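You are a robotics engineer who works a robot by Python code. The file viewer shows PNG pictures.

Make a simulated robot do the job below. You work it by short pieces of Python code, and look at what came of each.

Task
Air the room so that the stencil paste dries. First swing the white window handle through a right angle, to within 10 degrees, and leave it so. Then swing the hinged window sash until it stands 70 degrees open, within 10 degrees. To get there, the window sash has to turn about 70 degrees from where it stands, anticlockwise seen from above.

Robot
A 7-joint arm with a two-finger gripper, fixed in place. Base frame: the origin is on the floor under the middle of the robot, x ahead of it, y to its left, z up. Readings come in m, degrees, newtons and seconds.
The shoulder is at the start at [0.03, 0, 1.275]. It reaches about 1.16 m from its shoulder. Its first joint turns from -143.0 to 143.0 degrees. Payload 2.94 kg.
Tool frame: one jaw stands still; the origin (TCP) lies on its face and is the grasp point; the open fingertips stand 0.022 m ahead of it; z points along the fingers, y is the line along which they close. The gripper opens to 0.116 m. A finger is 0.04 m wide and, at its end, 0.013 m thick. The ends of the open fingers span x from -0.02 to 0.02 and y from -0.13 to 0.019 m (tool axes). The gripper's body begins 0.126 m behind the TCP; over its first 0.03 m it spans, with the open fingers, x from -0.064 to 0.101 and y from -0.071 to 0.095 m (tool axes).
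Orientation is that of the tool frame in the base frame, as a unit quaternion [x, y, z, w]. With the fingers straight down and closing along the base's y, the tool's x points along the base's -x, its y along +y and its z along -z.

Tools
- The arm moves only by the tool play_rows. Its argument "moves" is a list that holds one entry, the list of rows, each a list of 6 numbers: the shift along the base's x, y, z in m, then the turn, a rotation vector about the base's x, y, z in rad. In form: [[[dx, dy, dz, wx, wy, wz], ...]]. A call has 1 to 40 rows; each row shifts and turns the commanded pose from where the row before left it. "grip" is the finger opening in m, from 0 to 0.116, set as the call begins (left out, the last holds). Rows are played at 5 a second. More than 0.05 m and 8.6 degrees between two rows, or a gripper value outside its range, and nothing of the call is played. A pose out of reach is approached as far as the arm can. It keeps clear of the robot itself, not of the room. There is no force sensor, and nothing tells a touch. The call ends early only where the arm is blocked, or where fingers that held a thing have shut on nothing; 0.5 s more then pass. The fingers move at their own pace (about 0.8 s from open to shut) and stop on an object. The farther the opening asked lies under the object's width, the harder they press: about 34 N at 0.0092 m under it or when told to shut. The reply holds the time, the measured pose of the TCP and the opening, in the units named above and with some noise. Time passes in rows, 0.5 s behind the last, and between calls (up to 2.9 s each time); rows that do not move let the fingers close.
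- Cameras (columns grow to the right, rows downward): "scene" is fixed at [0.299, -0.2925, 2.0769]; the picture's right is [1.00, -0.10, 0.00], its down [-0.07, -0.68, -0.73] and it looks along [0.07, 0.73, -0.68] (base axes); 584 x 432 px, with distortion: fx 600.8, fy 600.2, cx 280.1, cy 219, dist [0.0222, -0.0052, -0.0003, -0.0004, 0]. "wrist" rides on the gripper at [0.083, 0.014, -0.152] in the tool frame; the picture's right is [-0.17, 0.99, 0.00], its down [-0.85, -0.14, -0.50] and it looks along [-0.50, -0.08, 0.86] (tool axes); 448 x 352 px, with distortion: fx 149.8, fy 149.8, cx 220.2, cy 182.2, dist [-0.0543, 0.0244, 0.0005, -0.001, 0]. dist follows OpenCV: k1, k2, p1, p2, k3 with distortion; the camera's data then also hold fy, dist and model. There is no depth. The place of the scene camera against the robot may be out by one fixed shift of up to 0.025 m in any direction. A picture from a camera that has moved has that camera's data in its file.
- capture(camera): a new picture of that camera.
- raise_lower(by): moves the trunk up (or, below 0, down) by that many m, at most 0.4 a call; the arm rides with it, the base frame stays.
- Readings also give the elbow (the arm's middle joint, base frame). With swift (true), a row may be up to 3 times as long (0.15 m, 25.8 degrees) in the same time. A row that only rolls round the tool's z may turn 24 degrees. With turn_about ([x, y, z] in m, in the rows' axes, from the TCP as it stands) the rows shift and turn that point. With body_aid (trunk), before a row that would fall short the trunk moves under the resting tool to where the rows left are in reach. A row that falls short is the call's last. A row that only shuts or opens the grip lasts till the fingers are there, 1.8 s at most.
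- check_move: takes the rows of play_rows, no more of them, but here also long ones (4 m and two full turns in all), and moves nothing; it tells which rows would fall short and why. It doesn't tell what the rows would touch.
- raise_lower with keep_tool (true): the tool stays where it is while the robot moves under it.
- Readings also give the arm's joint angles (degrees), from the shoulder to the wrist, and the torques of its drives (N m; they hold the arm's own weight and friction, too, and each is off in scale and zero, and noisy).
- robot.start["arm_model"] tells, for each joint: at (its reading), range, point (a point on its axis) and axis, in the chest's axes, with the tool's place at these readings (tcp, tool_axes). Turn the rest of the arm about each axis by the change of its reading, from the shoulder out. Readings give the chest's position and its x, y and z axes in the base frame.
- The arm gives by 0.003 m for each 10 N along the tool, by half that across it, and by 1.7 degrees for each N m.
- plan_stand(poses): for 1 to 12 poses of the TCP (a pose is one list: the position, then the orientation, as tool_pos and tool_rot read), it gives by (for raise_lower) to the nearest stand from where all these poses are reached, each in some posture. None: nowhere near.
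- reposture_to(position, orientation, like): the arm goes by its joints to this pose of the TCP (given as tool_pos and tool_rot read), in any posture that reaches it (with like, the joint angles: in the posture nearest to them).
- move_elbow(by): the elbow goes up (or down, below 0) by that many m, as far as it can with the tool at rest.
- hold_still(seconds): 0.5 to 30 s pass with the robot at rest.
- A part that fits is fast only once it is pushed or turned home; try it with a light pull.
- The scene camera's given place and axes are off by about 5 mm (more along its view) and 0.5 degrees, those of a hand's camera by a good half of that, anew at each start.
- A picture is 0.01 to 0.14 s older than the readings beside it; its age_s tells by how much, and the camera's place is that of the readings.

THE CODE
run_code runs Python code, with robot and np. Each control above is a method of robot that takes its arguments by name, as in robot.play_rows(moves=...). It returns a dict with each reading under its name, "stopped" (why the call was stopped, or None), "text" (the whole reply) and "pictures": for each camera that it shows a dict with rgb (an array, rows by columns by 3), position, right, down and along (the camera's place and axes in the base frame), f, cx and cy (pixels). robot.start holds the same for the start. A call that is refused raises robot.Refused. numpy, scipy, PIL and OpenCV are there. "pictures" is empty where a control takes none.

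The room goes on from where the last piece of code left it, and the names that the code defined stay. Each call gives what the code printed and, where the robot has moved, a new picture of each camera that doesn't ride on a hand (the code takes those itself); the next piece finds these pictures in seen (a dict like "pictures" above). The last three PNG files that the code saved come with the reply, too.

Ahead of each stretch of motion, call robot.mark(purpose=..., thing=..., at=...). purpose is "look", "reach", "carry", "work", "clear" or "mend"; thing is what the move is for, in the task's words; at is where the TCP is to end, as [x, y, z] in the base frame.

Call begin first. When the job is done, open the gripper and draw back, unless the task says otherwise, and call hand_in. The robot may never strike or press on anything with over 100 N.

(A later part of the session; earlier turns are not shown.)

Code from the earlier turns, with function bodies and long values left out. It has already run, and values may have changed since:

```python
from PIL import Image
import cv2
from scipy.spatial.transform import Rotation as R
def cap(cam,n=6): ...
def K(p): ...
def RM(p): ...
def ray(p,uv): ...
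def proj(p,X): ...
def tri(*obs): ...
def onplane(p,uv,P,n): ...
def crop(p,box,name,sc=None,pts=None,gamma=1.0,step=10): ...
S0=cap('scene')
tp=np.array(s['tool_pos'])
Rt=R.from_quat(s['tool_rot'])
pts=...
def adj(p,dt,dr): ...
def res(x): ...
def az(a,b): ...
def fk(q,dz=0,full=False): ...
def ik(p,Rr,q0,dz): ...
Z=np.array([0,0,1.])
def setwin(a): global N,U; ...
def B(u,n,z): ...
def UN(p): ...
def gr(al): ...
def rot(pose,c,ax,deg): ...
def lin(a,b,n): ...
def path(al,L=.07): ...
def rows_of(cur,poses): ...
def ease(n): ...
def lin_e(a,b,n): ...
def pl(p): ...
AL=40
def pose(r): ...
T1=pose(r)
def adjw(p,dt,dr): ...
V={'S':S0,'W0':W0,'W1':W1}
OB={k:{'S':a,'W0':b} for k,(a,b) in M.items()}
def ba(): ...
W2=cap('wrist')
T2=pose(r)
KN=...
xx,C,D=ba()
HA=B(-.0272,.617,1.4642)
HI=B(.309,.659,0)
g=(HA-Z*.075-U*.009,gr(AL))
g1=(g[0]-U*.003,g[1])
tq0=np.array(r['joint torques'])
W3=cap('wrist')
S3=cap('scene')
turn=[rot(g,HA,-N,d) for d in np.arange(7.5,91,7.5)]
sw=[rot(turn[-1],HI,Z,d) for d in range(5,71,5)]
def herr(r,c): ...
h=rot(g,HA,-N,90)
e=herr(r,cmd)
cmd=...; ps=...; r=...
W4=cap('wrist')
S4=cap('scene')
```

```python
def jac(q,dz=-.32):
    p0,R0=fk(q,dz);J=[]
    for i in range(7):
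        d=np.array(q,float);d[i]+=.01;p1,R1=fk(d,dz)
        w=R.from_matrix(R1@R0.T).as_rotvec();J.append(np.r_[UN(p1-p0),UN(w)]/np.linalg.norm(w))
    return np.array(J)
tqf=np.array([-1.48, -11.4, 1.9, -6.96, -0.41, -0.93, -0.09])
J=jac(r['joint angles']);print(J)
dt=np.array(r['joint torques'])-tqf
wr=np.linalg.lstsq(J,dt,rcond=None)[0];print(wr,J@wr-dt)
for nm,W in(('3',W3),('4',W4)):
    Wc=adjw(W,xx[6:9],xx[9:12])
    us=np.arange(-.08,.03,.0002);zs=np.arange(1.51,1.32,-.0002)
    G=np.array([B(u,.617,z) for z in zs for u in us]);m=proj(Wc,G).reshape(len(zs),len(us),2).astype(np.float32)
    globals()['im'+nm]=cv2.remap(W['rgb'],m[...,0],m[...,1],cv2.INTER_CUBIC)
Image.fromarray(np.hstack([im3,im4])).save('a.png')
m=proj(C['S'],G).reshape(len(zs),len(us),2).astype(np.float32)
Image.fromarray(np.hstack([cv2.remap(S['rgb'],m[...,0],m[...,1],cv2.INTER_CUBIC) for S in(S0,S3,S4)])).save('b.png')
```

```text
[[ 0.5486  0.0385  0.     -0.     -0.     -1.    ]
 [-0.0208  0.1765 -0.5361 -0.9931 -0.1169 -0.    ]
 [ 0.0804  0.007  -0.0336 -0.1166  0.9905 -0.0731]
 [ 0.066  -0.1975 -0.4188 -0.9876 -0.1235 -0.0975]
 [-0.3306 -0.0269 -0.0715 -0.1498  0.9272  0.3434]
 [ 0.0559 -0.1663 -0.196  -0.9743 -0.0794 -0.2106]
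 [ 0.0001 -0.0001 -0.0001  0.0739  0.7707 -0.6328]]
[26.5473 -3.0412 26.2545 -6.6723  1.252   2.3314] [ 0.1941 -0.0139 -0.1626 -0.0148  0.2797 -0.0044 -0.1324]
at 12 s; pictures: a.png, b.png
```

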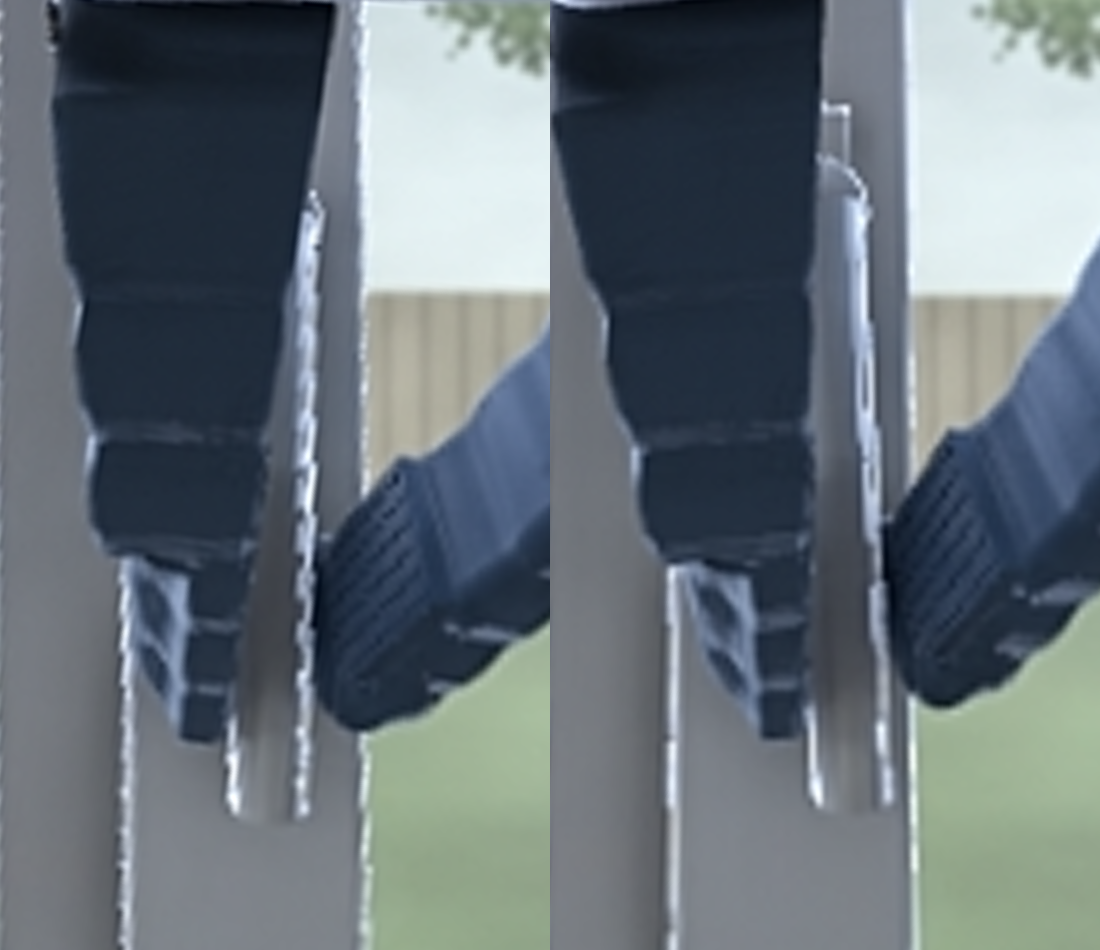

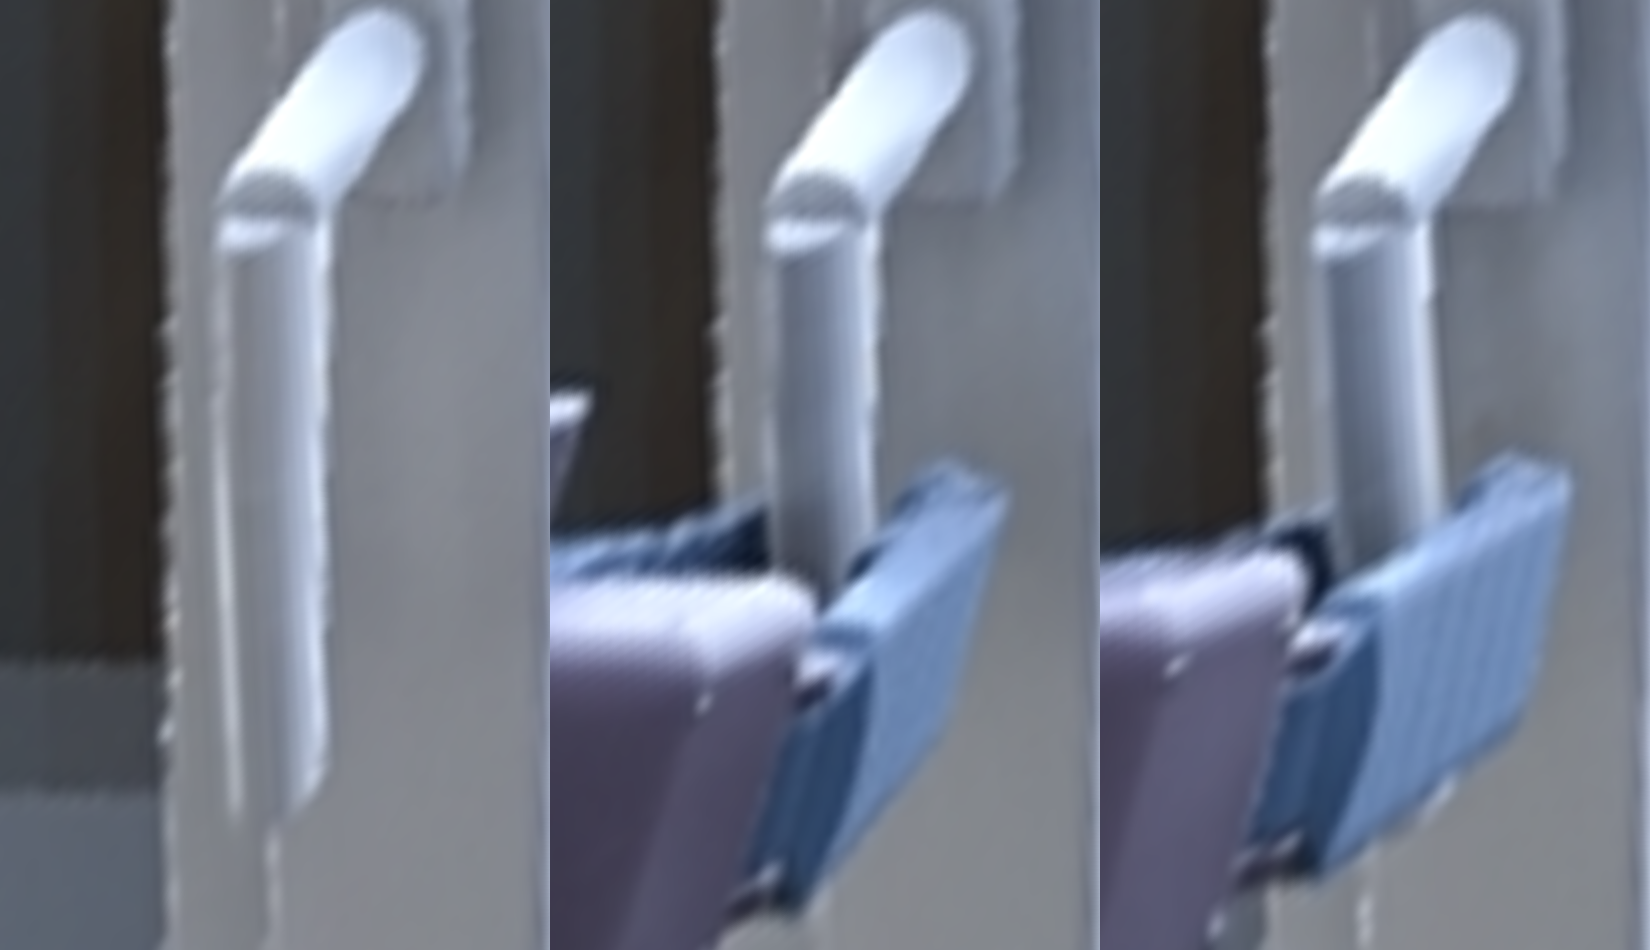

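```python
def hang(r):
    d=UN(np.array(r['tool_pos'])-HA);return np.degrees(np.arctan2(d[0],-d[2])+np.arctan2(.009,.075))
r=robot.capture(camera='wrist');print(r['text']);print(herr(r,cmd),hang(r))
ps=[rot(g,HA,-N,d) for d in(11.5,13)]
r=robot.play_rows(moves=[rows_of(cmd,ps)]);cmd=ps[-1];print(r['text']);print(herr(r,cmd),hang(r))
W5=cap('wrist');S5=cap('scene')
def rect(p,c=None):
    m=proj(c or adjw(p,xx[6:9],xx[9:12]),G).reshape(len(zs),len(us),2).astype(np.float32);return cv2.remap(p['rgb'],m[...,0],m[...,1],cv2.INTER_CUBIC)
Image.fromarray(np.hstack([rect(W) for W in(W3,W4,W5)])).save('a.png')
Image.fromarray(np.hstack([rect(S,C['S']) for S in(S3,S4,S5)])).save('b.png')
```

```text
taken
Traceback (most recent call last):
  File "code18", line 4, in <module>
    r=robot.capture(camera='wrist');print(r['text']);print(herr(r,cmd),hang(r))
                                                           ~~~~^^^^^^^
  File "code16", line 3, in herr
    T=pose(r);return UN(T[0]-c[0])*1000,np.degrees(UN((T[1]*c[1].inv()).as_rotvec()))
  File "code8", line 6, in pose
    def pose(r):return (np.array(r['tool_pos']),R.from_quat(r['tool_rot']))
                                 ~^^^^^^^^^^^^
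KeyError: 'tool_pos'
at 12 s; pictures: none, as the robot has not moved
```

```python
ps=[rot(g,HA,-N,d) for d in(11.5,13)]
r=robot.play_rows(moves=[rows_of(cmd,ps)]);cmd=ps[-1];print(r['text']);print(herr(r,cmd),hang(r))
W5=cap('wrist');S5=cap('scene')
def rect(p,c=None):
    m=proj(c or adjw(p,xx[6:9],xx[9:12]),G).reshape(len(zs),len(us),2).astype(np.float32);return cv2.remap(p['rgb'],m[...,0],m[...,1],cv2.INTER_CUBIC)
Image.fromarray(np.hstack([rect(W) for W in(W3,W4,W5)])).save('a.png')
Image.fromarray(np.hstack([rect(S,C['S']) for S in(S3,S4,S5)])).save('b.png')
```

```text
time: 12.7
tool_pos: [0.415, 0.4535, 1.3877]
tool_rot: [-0.381, 0.82, 0.087, 0.419]
width: 0.0169
joint angles: [-51.2, 1.5, -3.6, 16.4, -7.8, 20.4, 5.9]
joint torques: [10.27, -21.24, 6.04, -6.34, -8.3, 4.13, -1.13]
elbow: [0.0918, 0.1323, 1.5386]
joints allow a turn about the tool's z of: [190.0, -190.0]
trunk travel left (down, up): [-0.133, 0.357]
chest position: [-0.0008, 0.004, 1.0382]
chest axes: [[1.0, 0.0001, 0.0005], [-0.0001, 1.0, -0.0037], [-0.0005, 0.0037, 1.0]]
(array([-9.1974, -2.9262, -1.3977]), array([-0.1014,  2.8353,  0.1836])) 6.022402915888858
at 13 s; pictures: scene, a.png, b.png
```

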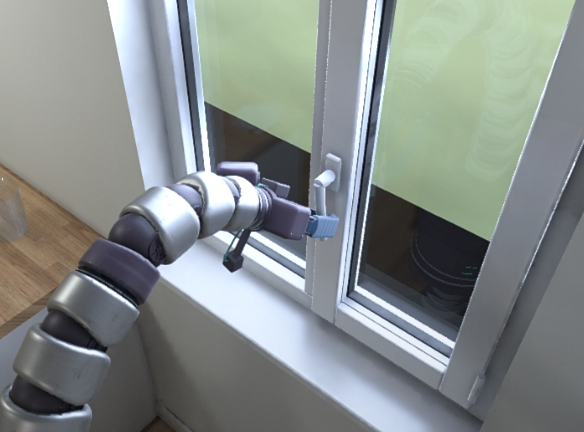

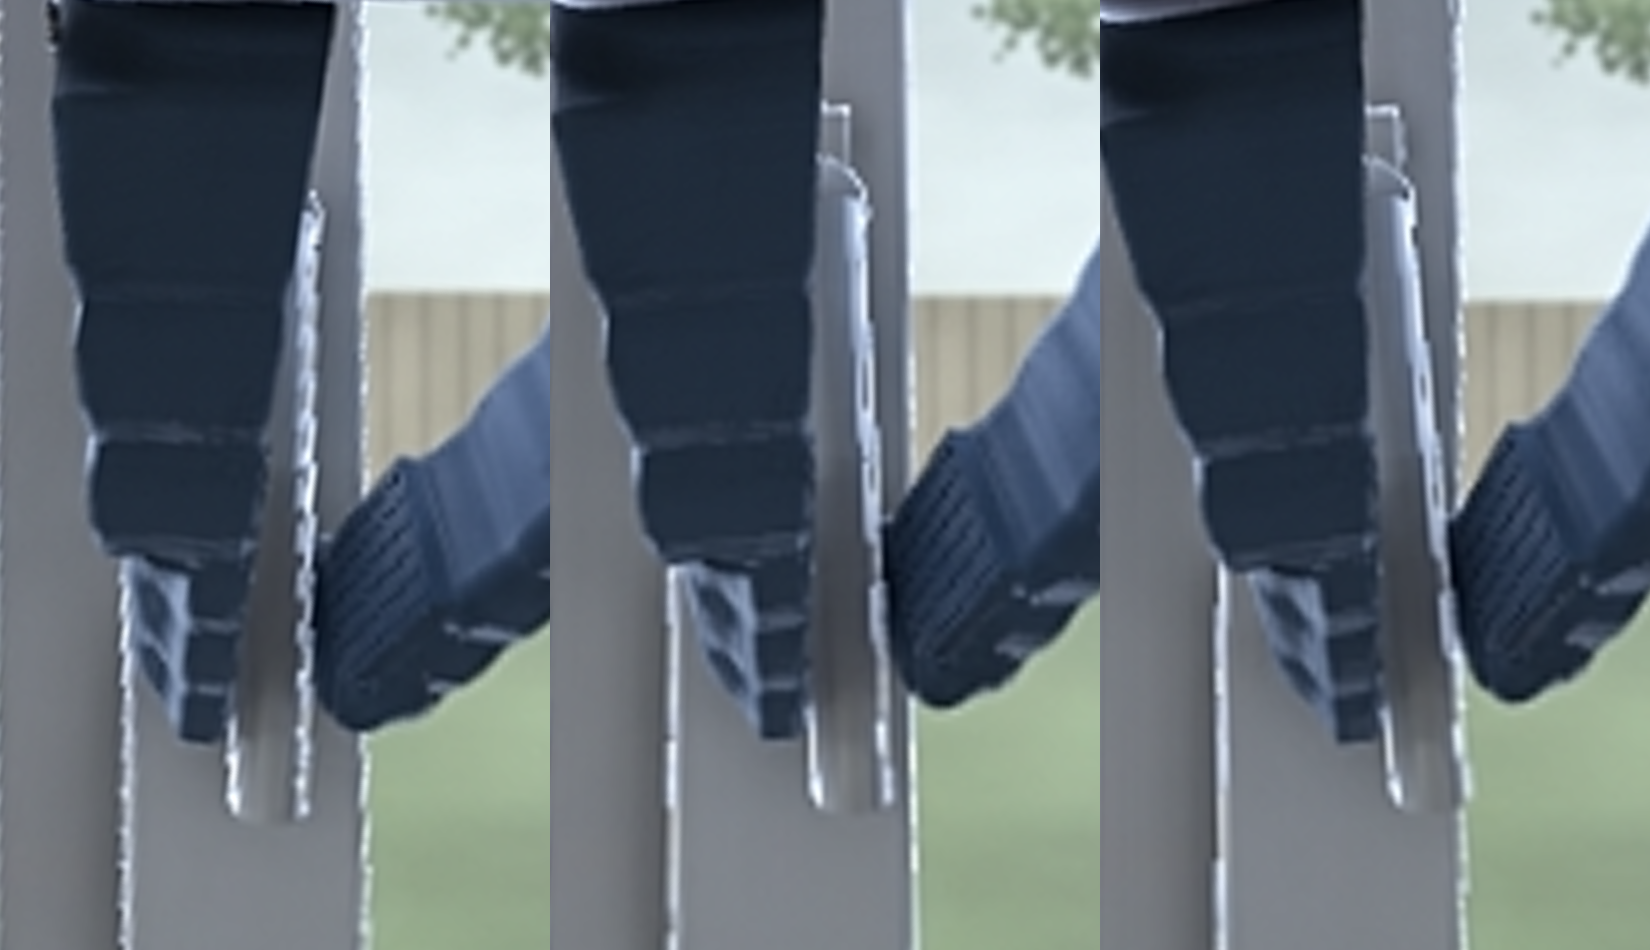

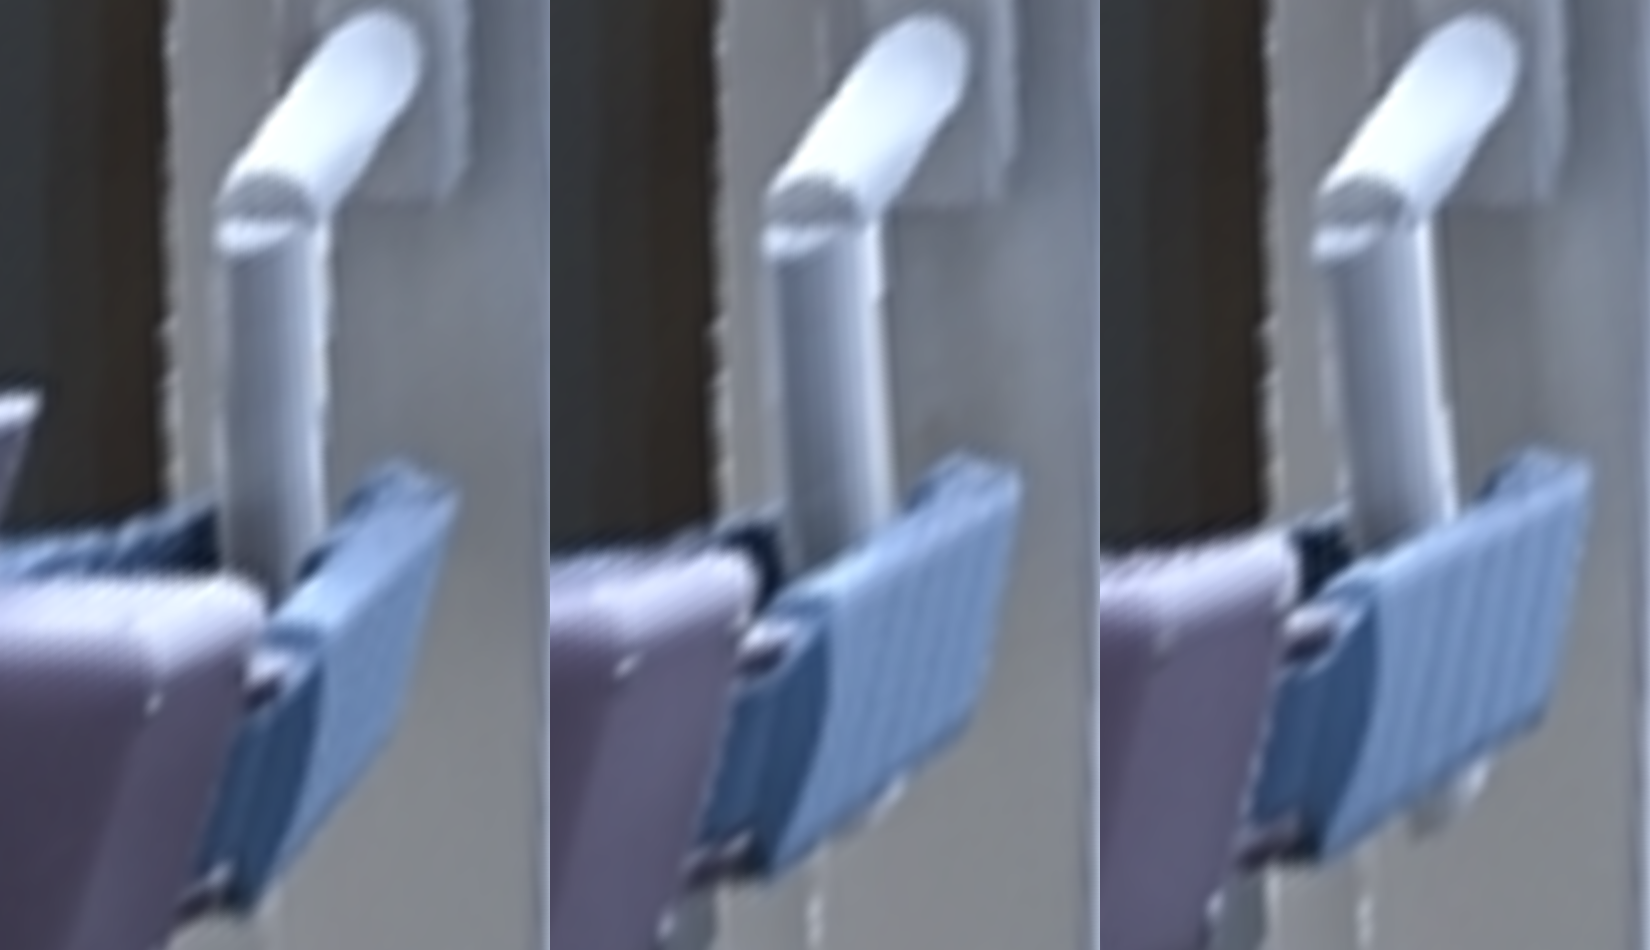

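```python
ps=[rot(g,HA,-N,d) for d in(16,21,27,33,39,45,51,57,63,69,75,81,86,90,92)]
r=robot.play_rows(moves=[rows_of(cmd,ps)]);cmd=ps[-1];print(r['text']);print(herr(r,cmd),hang(r))
W6=cap('wrist');S6=cap('scene')
us=np.arange(-.08,.14,.0002);zs=np.arange(1.52,1.40,-.0002)
G=np.array([B(u,.617,z) for z in zs for u in us])
Image.fromarray(np.vstack([rect(W6),rect(S6,C['S'])])).save('a.png')
Image.fromarray(W6['rgb']).resize((1344,1056),Image.BICUBIC).save('w.png')
```

```text
time: 16.2
tool_pos: [0.4728, 0.3986, 1.4558]
tool_rot: [0.522, -0.482, 0.475, -0.519]
width: 0.0169
joint angles: [-39.4, -0.8, -26.3, 21.0, -29.0, 13.3, -9.7]
joint torques: [-2.24, -47.36, 4.55, -36.48, -7.86, -6.07, -0.99]
elbow: [-0.0084, 0.2269, 1.4419]
joints allow a turn about the tool's z of: [200.0, -180.0]
trunk travel left (down, up): [-0.133, 0.357]
chest position: [0.0012, 0.0019, 1.039]
chest axes: [[1.0, -0.0002, -0.0017], [0.0002, 1.0, -0.0019], [0.0017, 0.0019, 1.0]]
(array([ 3.3234, -0.7365, -2.0229]), array([-0.2666,  2.5559, -0.0898])) 90.74208327912264
at 16 s; pictures: scene, a.png, w.png
```

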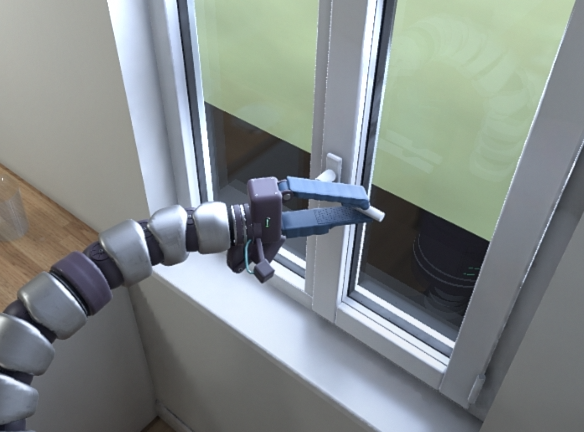

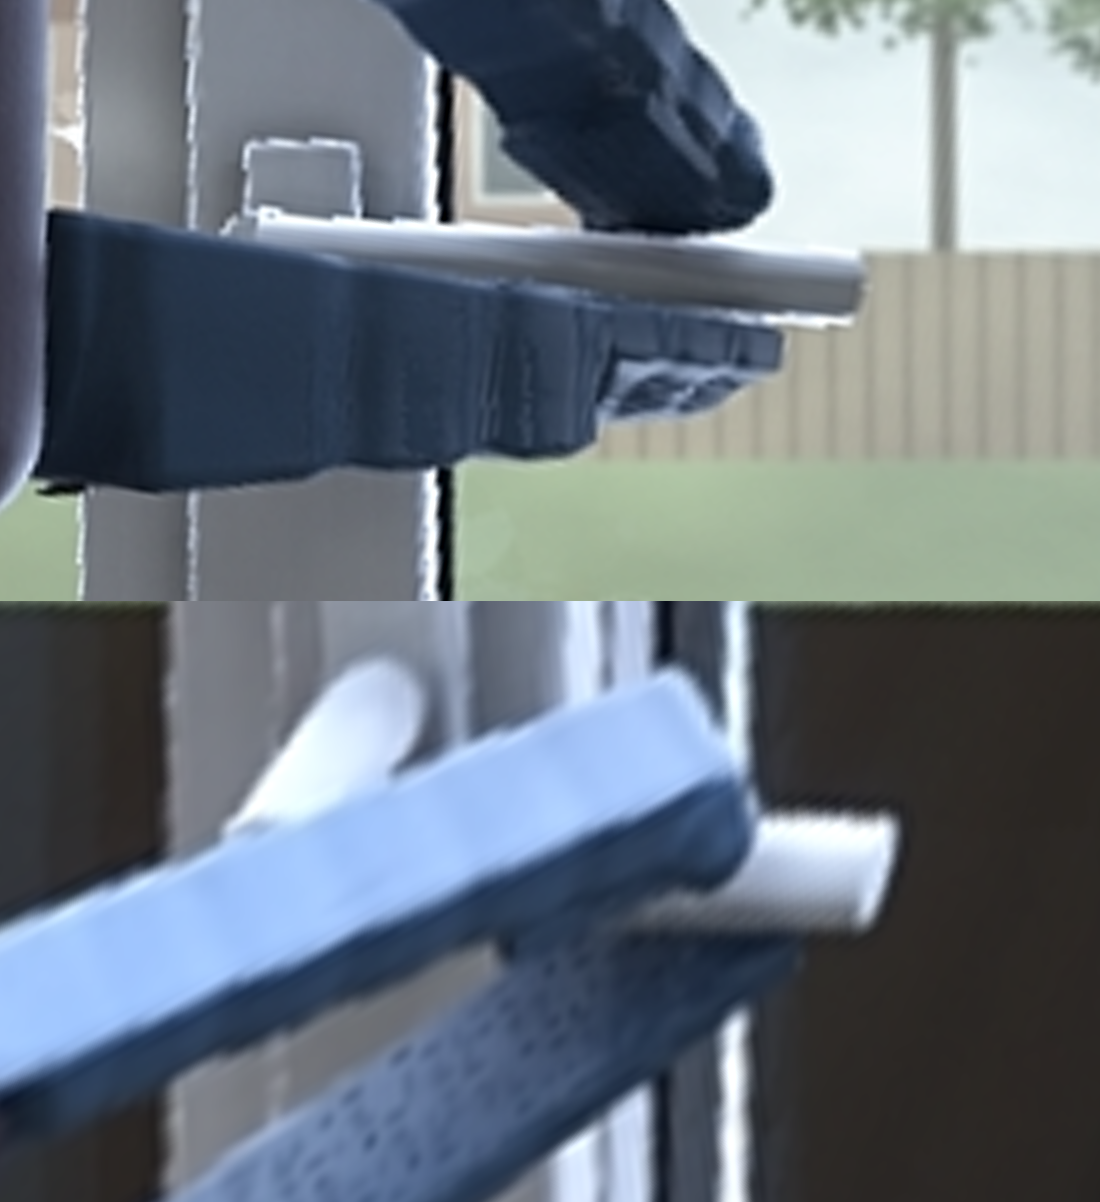

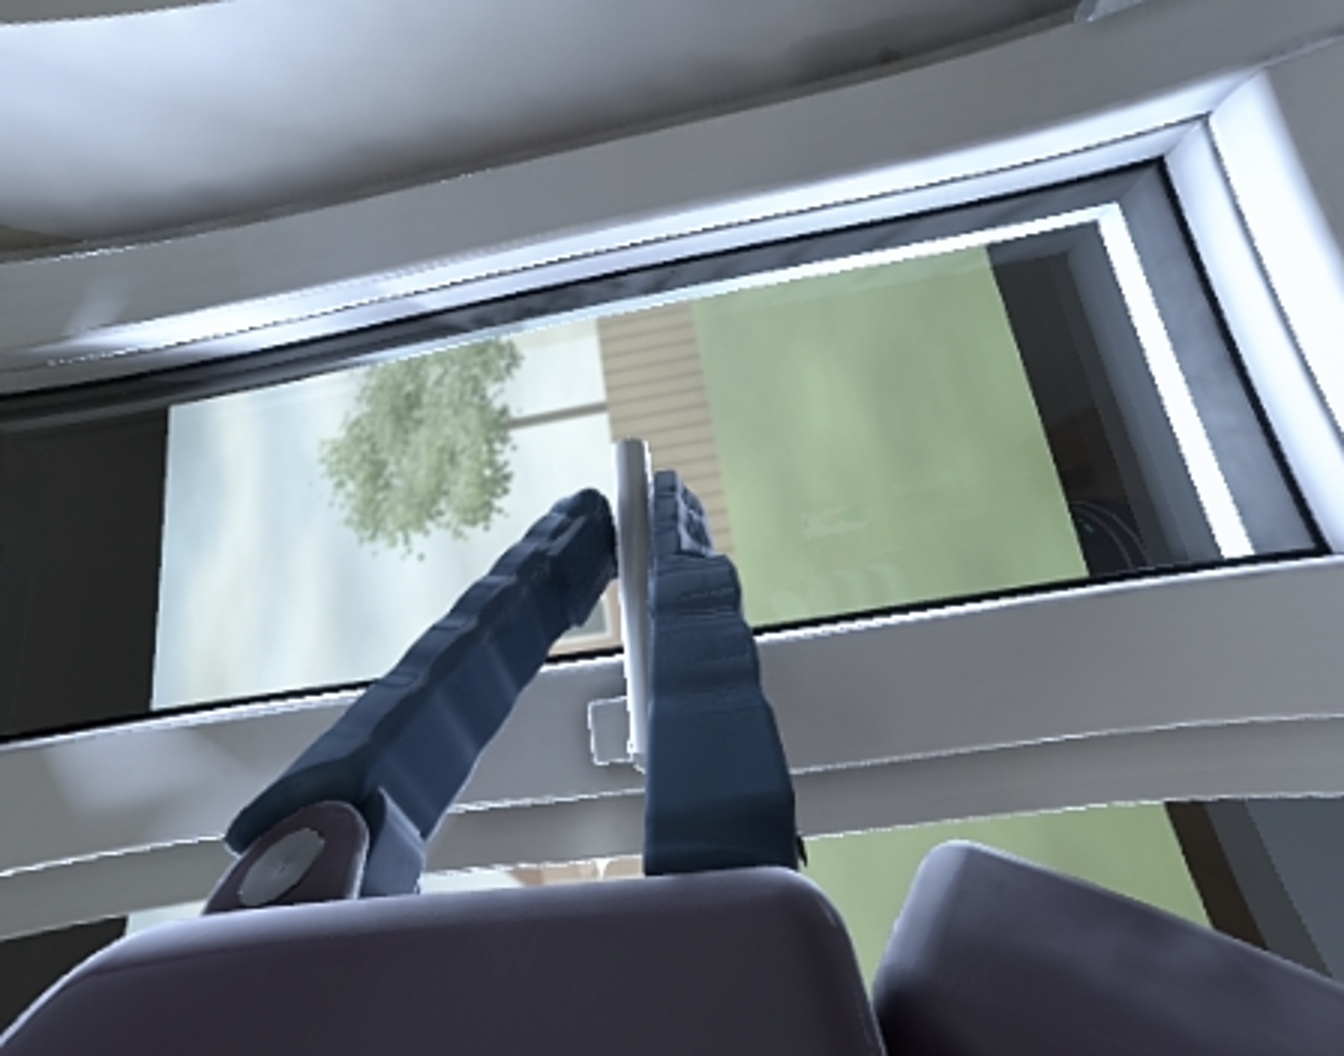

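```python
T6=pose(r);print(UN(T6[0]))
h=(T6[0]-Z*.0005,rot(g,HA,-N,88.5)[1])
end=rot(h,HI,Z,70)
robot.mark(purpose='work',thing='hinged window sash',at=[float(v) for v in end[0]])
print(robot.check_move(moves=[rows_of(cmd,[rot(h,HI,Z,d) for d in range(3,73,3)])])['text'])
ps=[rot(h,HI,Z,d) for d in(.4,1.5,3)]
r=robot.play_rows(moves=[rows_of(cmd,ps)]);cmd=ps[-1];print(r['text']);print(herr(r,cmd))
W7=cap('wrist');S7=cap('scene')
Image.fromarray(np.vstack([rect(S6,C['S']),rect(S7,C['S'])])).save('a.png')
Image.fromarray(np.hstack([W['rgb'][120:290,160:270] for W in(W6,W7)])).resize((1320,1020),Image.BICUBIC).save('w.png')
```

```text
[0.0514 0.6163 1.4558]
every row is in reach
time: 17.3
tool_pos: [0.4645, 0.3857, 1.4576]
tool_rot: [-0.537, 0.472, -0.447, 0.538]
width: 0.0161
joint angles: [-41.8, -2.3, -25.3, 23.2, -28.6, 10.5, -10.6]
joint torques: [-0.62, -32.21, 5.74, -21.55, -4.03, -1.98, -0.26]
elbow: [-0.0214, 0.2059, 1.4495]
joints allow a turn about the tool's z of: [210.0, -180.0]
trunk travel left (down, up): [-0.133, 0.357]
chest position: [0.0018, 0.0022, 1.0394]
chest axes: [[1.0, 0.0001, -0.0011], [-0.0001, 1.0, -0.0017], [0.0011, 0.0017, 1.0]]
(array([ 0.6892, -1.5614,  2.3   ]), array([0.0299, 0.5289, 1.046 ]))
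at 17 s; pictures: scene, a.png, w.png
```

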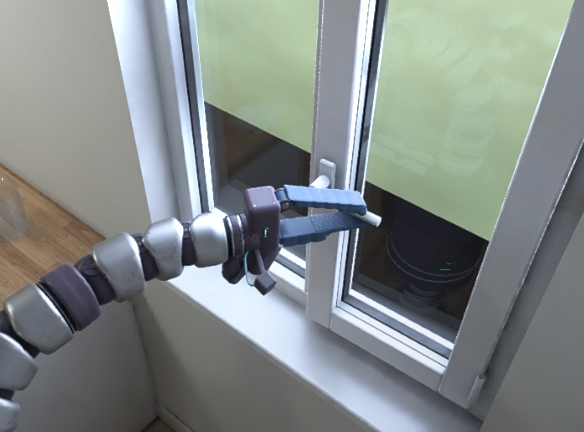

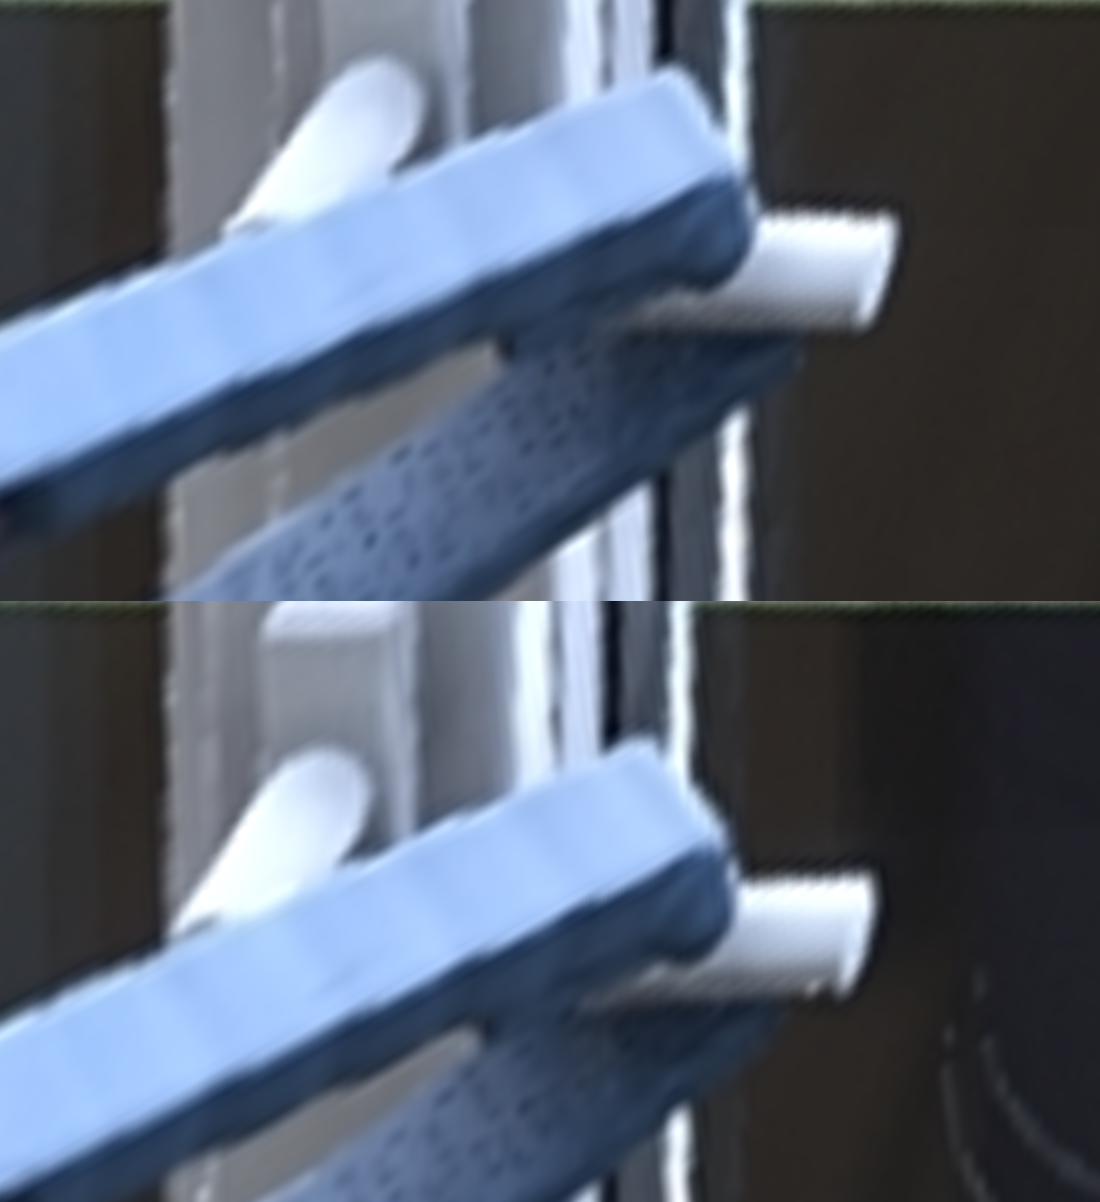

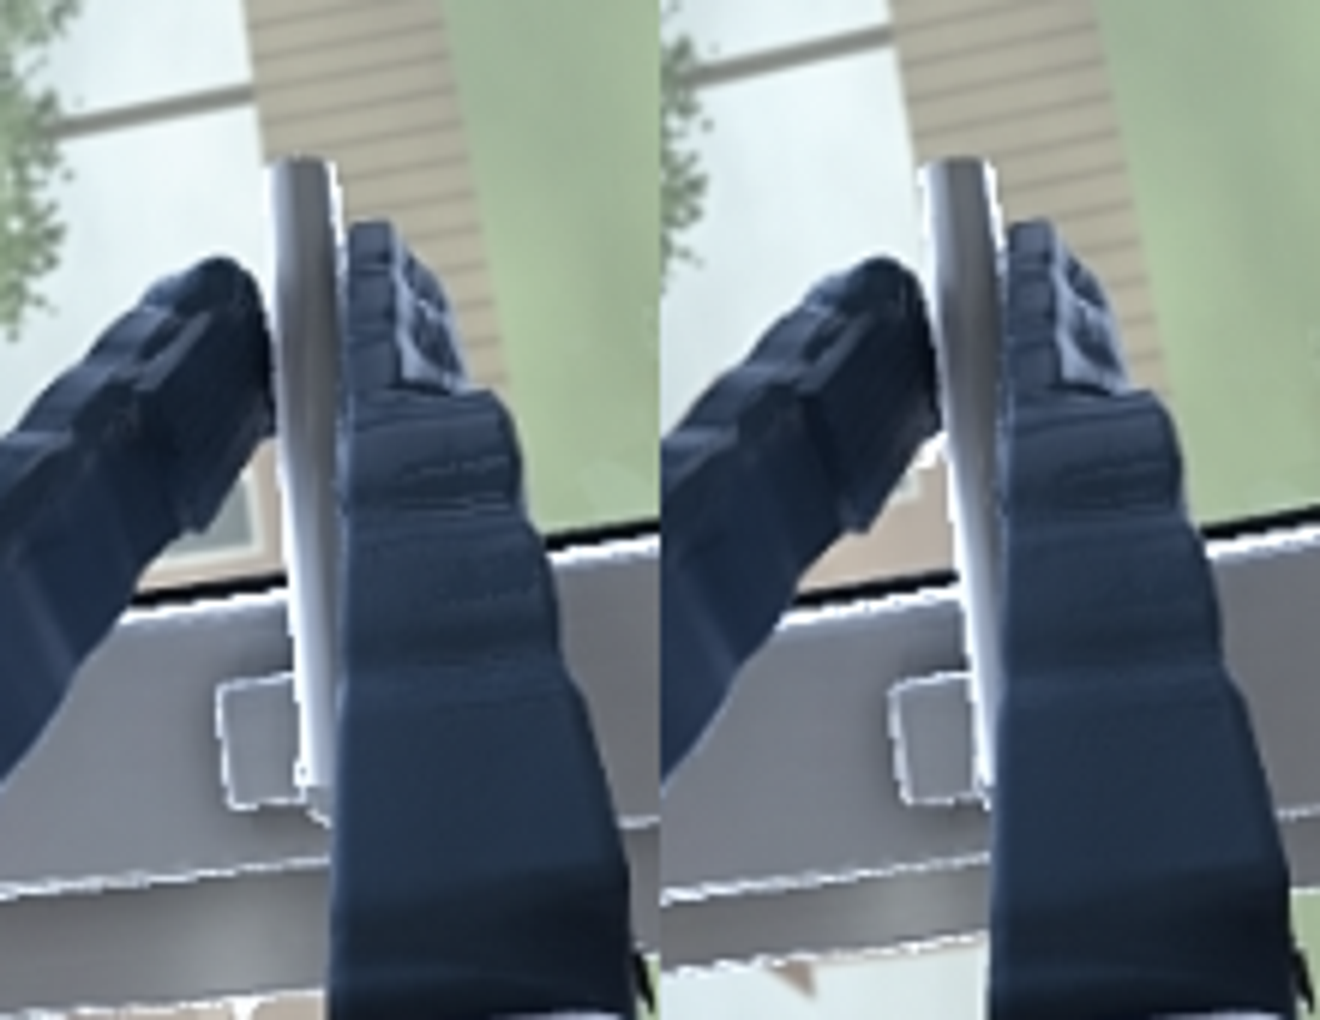

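```python
J=jac(r['joint angles']);dt=np.array(r['joint torques'])-np.array([-1.5,-13,5,-7,-1,-1,-.1])
print(np.linalg.lstsq(J[:,:3],dt,rcond=None)[0])
h2=(h[0]-Z*.002,h[1])
v=np.r_[.4,.7,[1]*18,.8,.55,.3];ds=3+67*np.cumsum(v)/v.sum()
ps=[rot(h2,HI,Z,d) for d in ds]
r=robot.play_rows(moves=[rows_of(cmd,ps)]);cmd=ps[-1];print(r['text']);print(herr(r,cmd))
W8=cap('wrist');S8=cap('scene');T8=pose(r)
Image.fromarray(W8['rgb']).resize((1344,1056),Image.BICUBIC).save('w.png')
sp=[rot((D[k],R.identity()),HI,Z,70)[0] for k in('sash_bl','sash_j','sash_j2','sash_br','plate_top','neck_front_top')]
crop(S8,(200,100,584,432),'a.png',sc=3,pts=proj(C['S'],sp),step=20)
```

```text
[-0.8435  1.01   37.9953]
time: 22.4
tool_pos: [0.4692, 0.0973, 1.4552]
tool_rot: [0.707, -0.103, 0.082, -0.695]
width: 0.0161
joint angles: [18.8, 2.4, 14.3, 21.2, -119.9, -32.1, -1.3]
joint torques: [0.77, -11.24, 1.47, -3.85, 1.99, -2.2, -0.39]
elbow: [0.1617, -0.1705, 1.4779]
joints allow a turn about the tool's z of: [180.0, -180.0]
trunk travel left (down, up): [-0.133, 0.357]
chest position: [0.0009, -0.0003, 1.0373]
chest axes: [[1.0, -0.0001, -0.0017], [0.0001, 1.0, -0.0003], [0.0017, 0.0003, 1.0]]
(array([ 1.2215, -1.2764,  1.9   ]), array([-0.398 ,  0.2442,  0.0648]))
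at 22 s; pictures: scene, w.png, a.png
```

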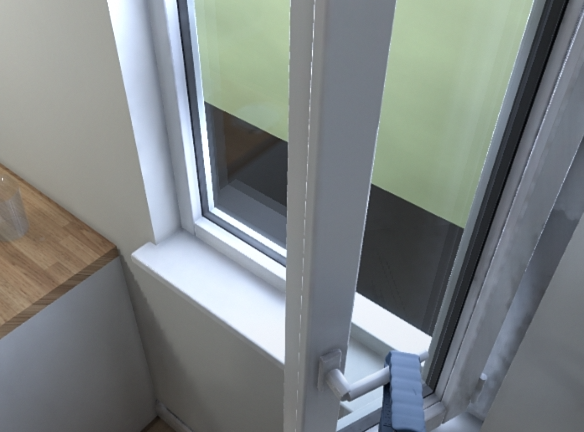

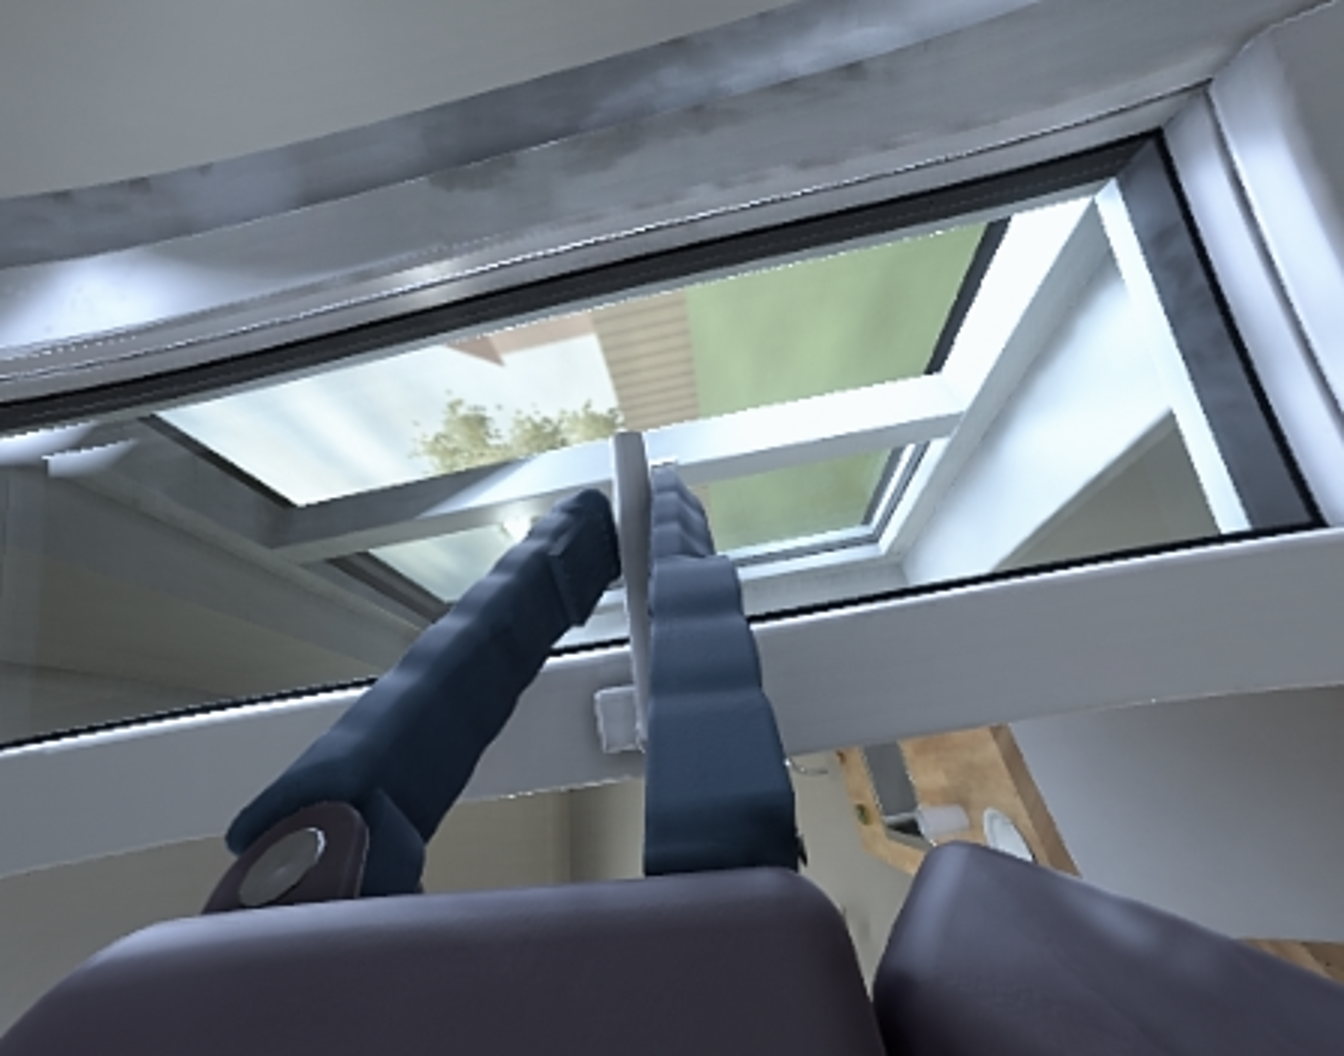

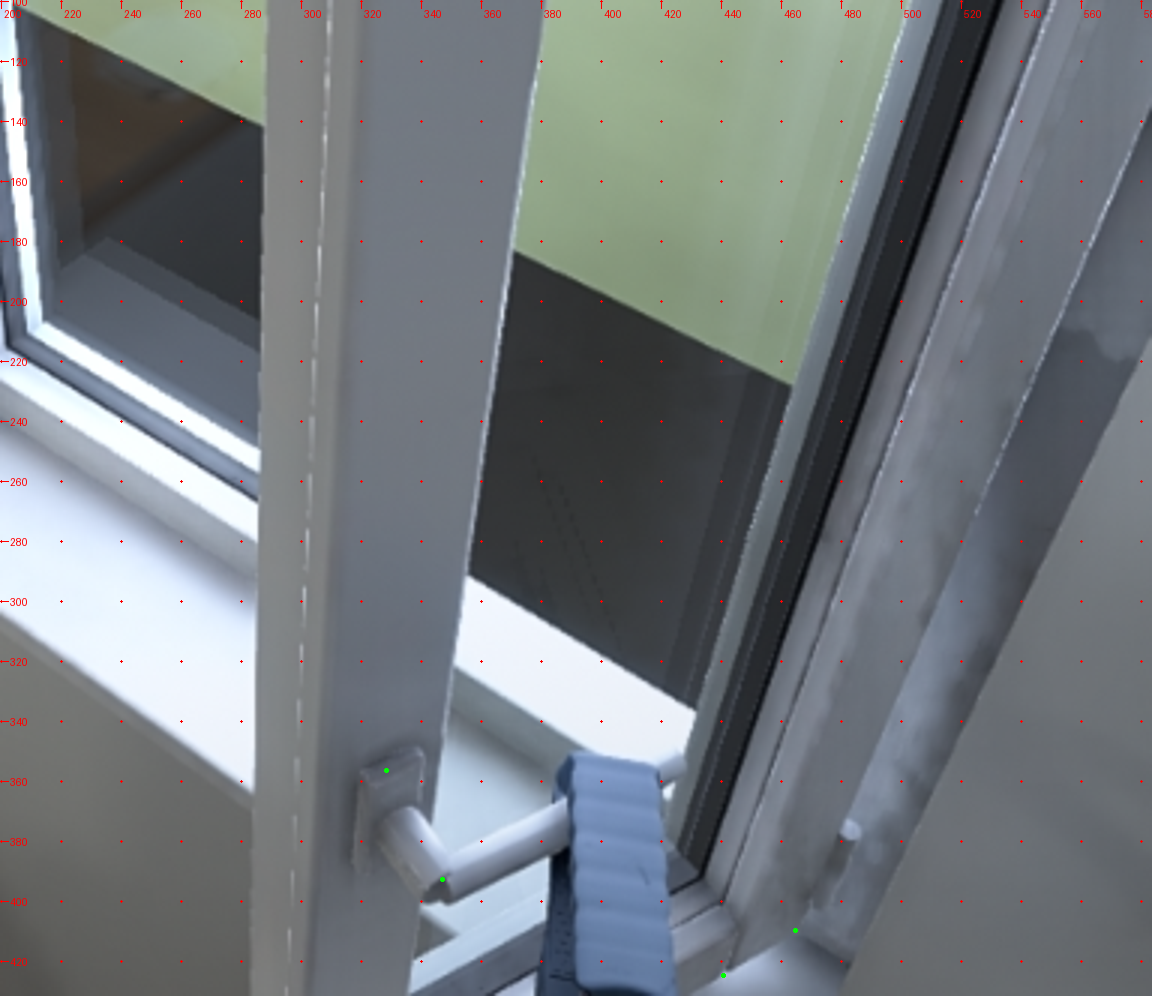

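```python
a=(cmd[0]-Z*.005,cmd[1])
b=(cmd[0]-Z*.012-cmd[1].apply([0,0,.075])-N*.03,cmd[1])
ps=[cmd,a]+lin_e(a,b,7)
rw=rows_of(cmd,ps);rw[0]=[0.]*6
t=robot.check_move(moves=[rw])['text'];print(t)
if 'every row' in t:
    robot.mark(purpose='clear',thing='white window handle',at=[float(v) for v in b[0]])
    r=robot.play_rows(moves=[rw],grip=0.08);cmd=b;print(r['text']);print(herr(r,cmd))
    W9=cap('wrist');S9=cap('scene')
    Image.fromarray(W9['rgb']).resize((1344,1056),Image.BICUBIC).save('w.png')
    crop(S9,(290,320,450,432),'a.png',pts=proj(C['S'],sp))
```

```text
every row is in reach
time: 25.9
tool_pos: [0.4291, 0.0042, 1.4432]
tool_rot: [0.705, -0.1, 0.083, -0.697]
width: 0.0801
joint angles: [29.0, 3.7, 17.0, 19.9, -125.1, -36.6, -1.4]
joint torques: [-1.58, -10.81, -0.94, -4.42, 3.31, -0.04, -0.08]
elbow: [0.1358, -0.2173, 1.4593]
joints allow a turn about the tool's z of: [180.0, -180.0]
trunk travel left (down, up): [-0.133, 0.357]
chest position: [0.0005, 0.0003, 1.0383]
chest axes: [[1.0, 0.0, -0.001], [0.0, 1.0, 0.0008], [0.001, -0.0008, 1.0]]
(array([ 1.3568, -0.4611,  0.638 ]), array([0.0569, 0.1869, 0.2241]))
at 26 s; pictures: scene, w.png, a.png
```

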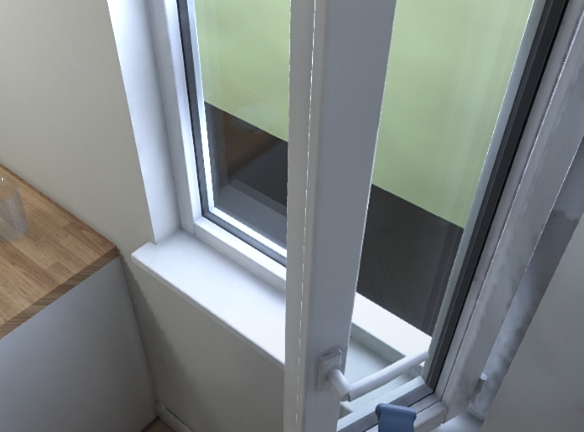

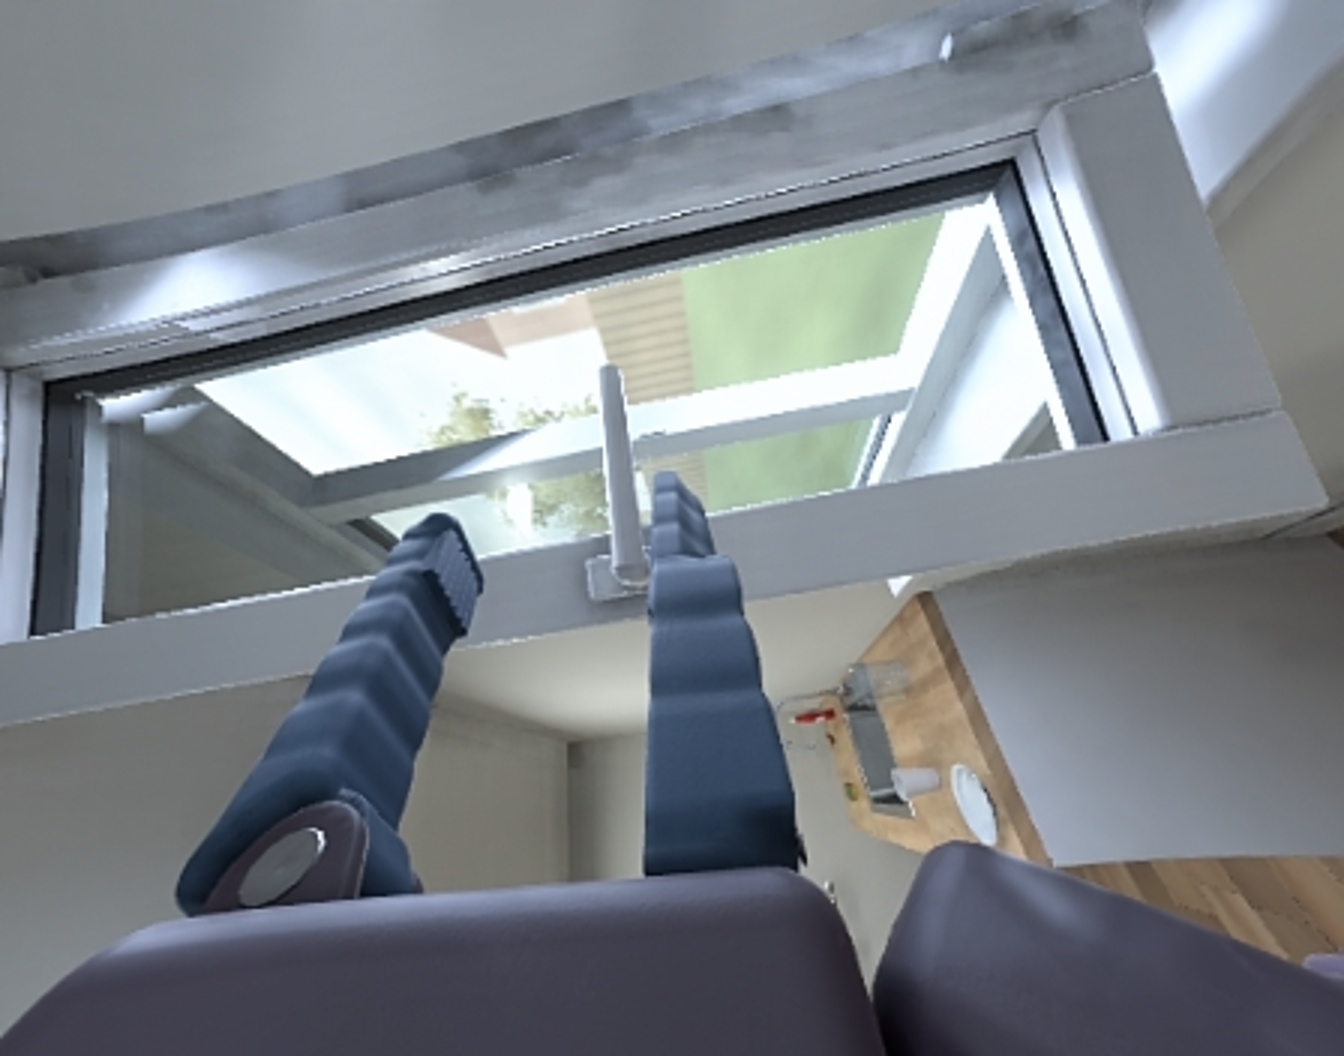

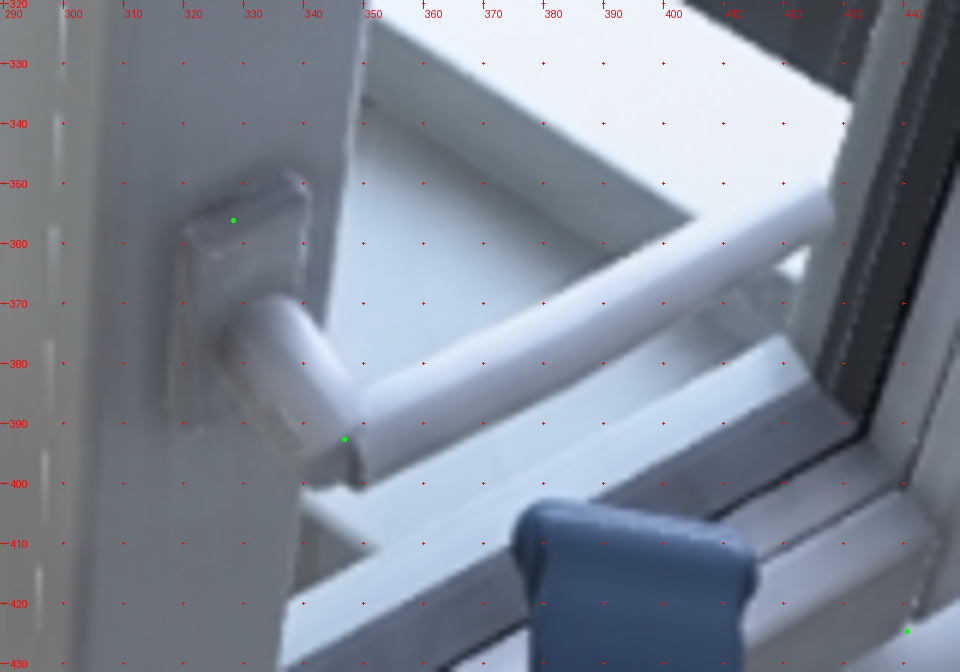

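```python
Wc=adjw(W9,xx[6:9],xx[9:12]);f3=lambda v:(np.array(v)+.5)/3-.5
a_=onplane(Wc,f3((1157,72)),D['sash_j'],Z);b_=onplane(Wc,f3((1329,503)),D['sash_j'],Z)
print('sash by bottom edge',az(b_,a_)+45.1)
root,e1=tri((Wc,f3((629,577))),(C['S'],(350,393)));tip,e2=tri((Wc,f3((610,366))),(C['S'],(427,354.5)))
d=tip-root;print('handle from down',np.degrees(np.arccos(-d[2]/np.linalg.norm(d))),e1,e2)
print('sash by handle root',(az(HI,root)-az(HI,HA))%360)
S10=cap('scene')
gg=lambda S:cv2.cvtColor(S['rgb'],cv2.COLOR_RGB2GRAY).astype(np.float32)[330:410,275:365]
print('shift since release px',cv2.phaseCorrelate(gg(S8),gg(S10)))
```

```text
sash by bottom edge 69.04679388587456
handle from down 85.85253077000837 [0.004411099745818763, 0.004411099745818756] [0.0005488960081696382, 0.0005488960081697416]
sash by handle root 69.8599362203696
shift since release px ((0.05202192396413352, 0.2465482167745705), 0.9869473308987088)
at 26 s; pictures: none, as the robot has not moved
```

Request:
hand_in()

```text
Handed in.
```

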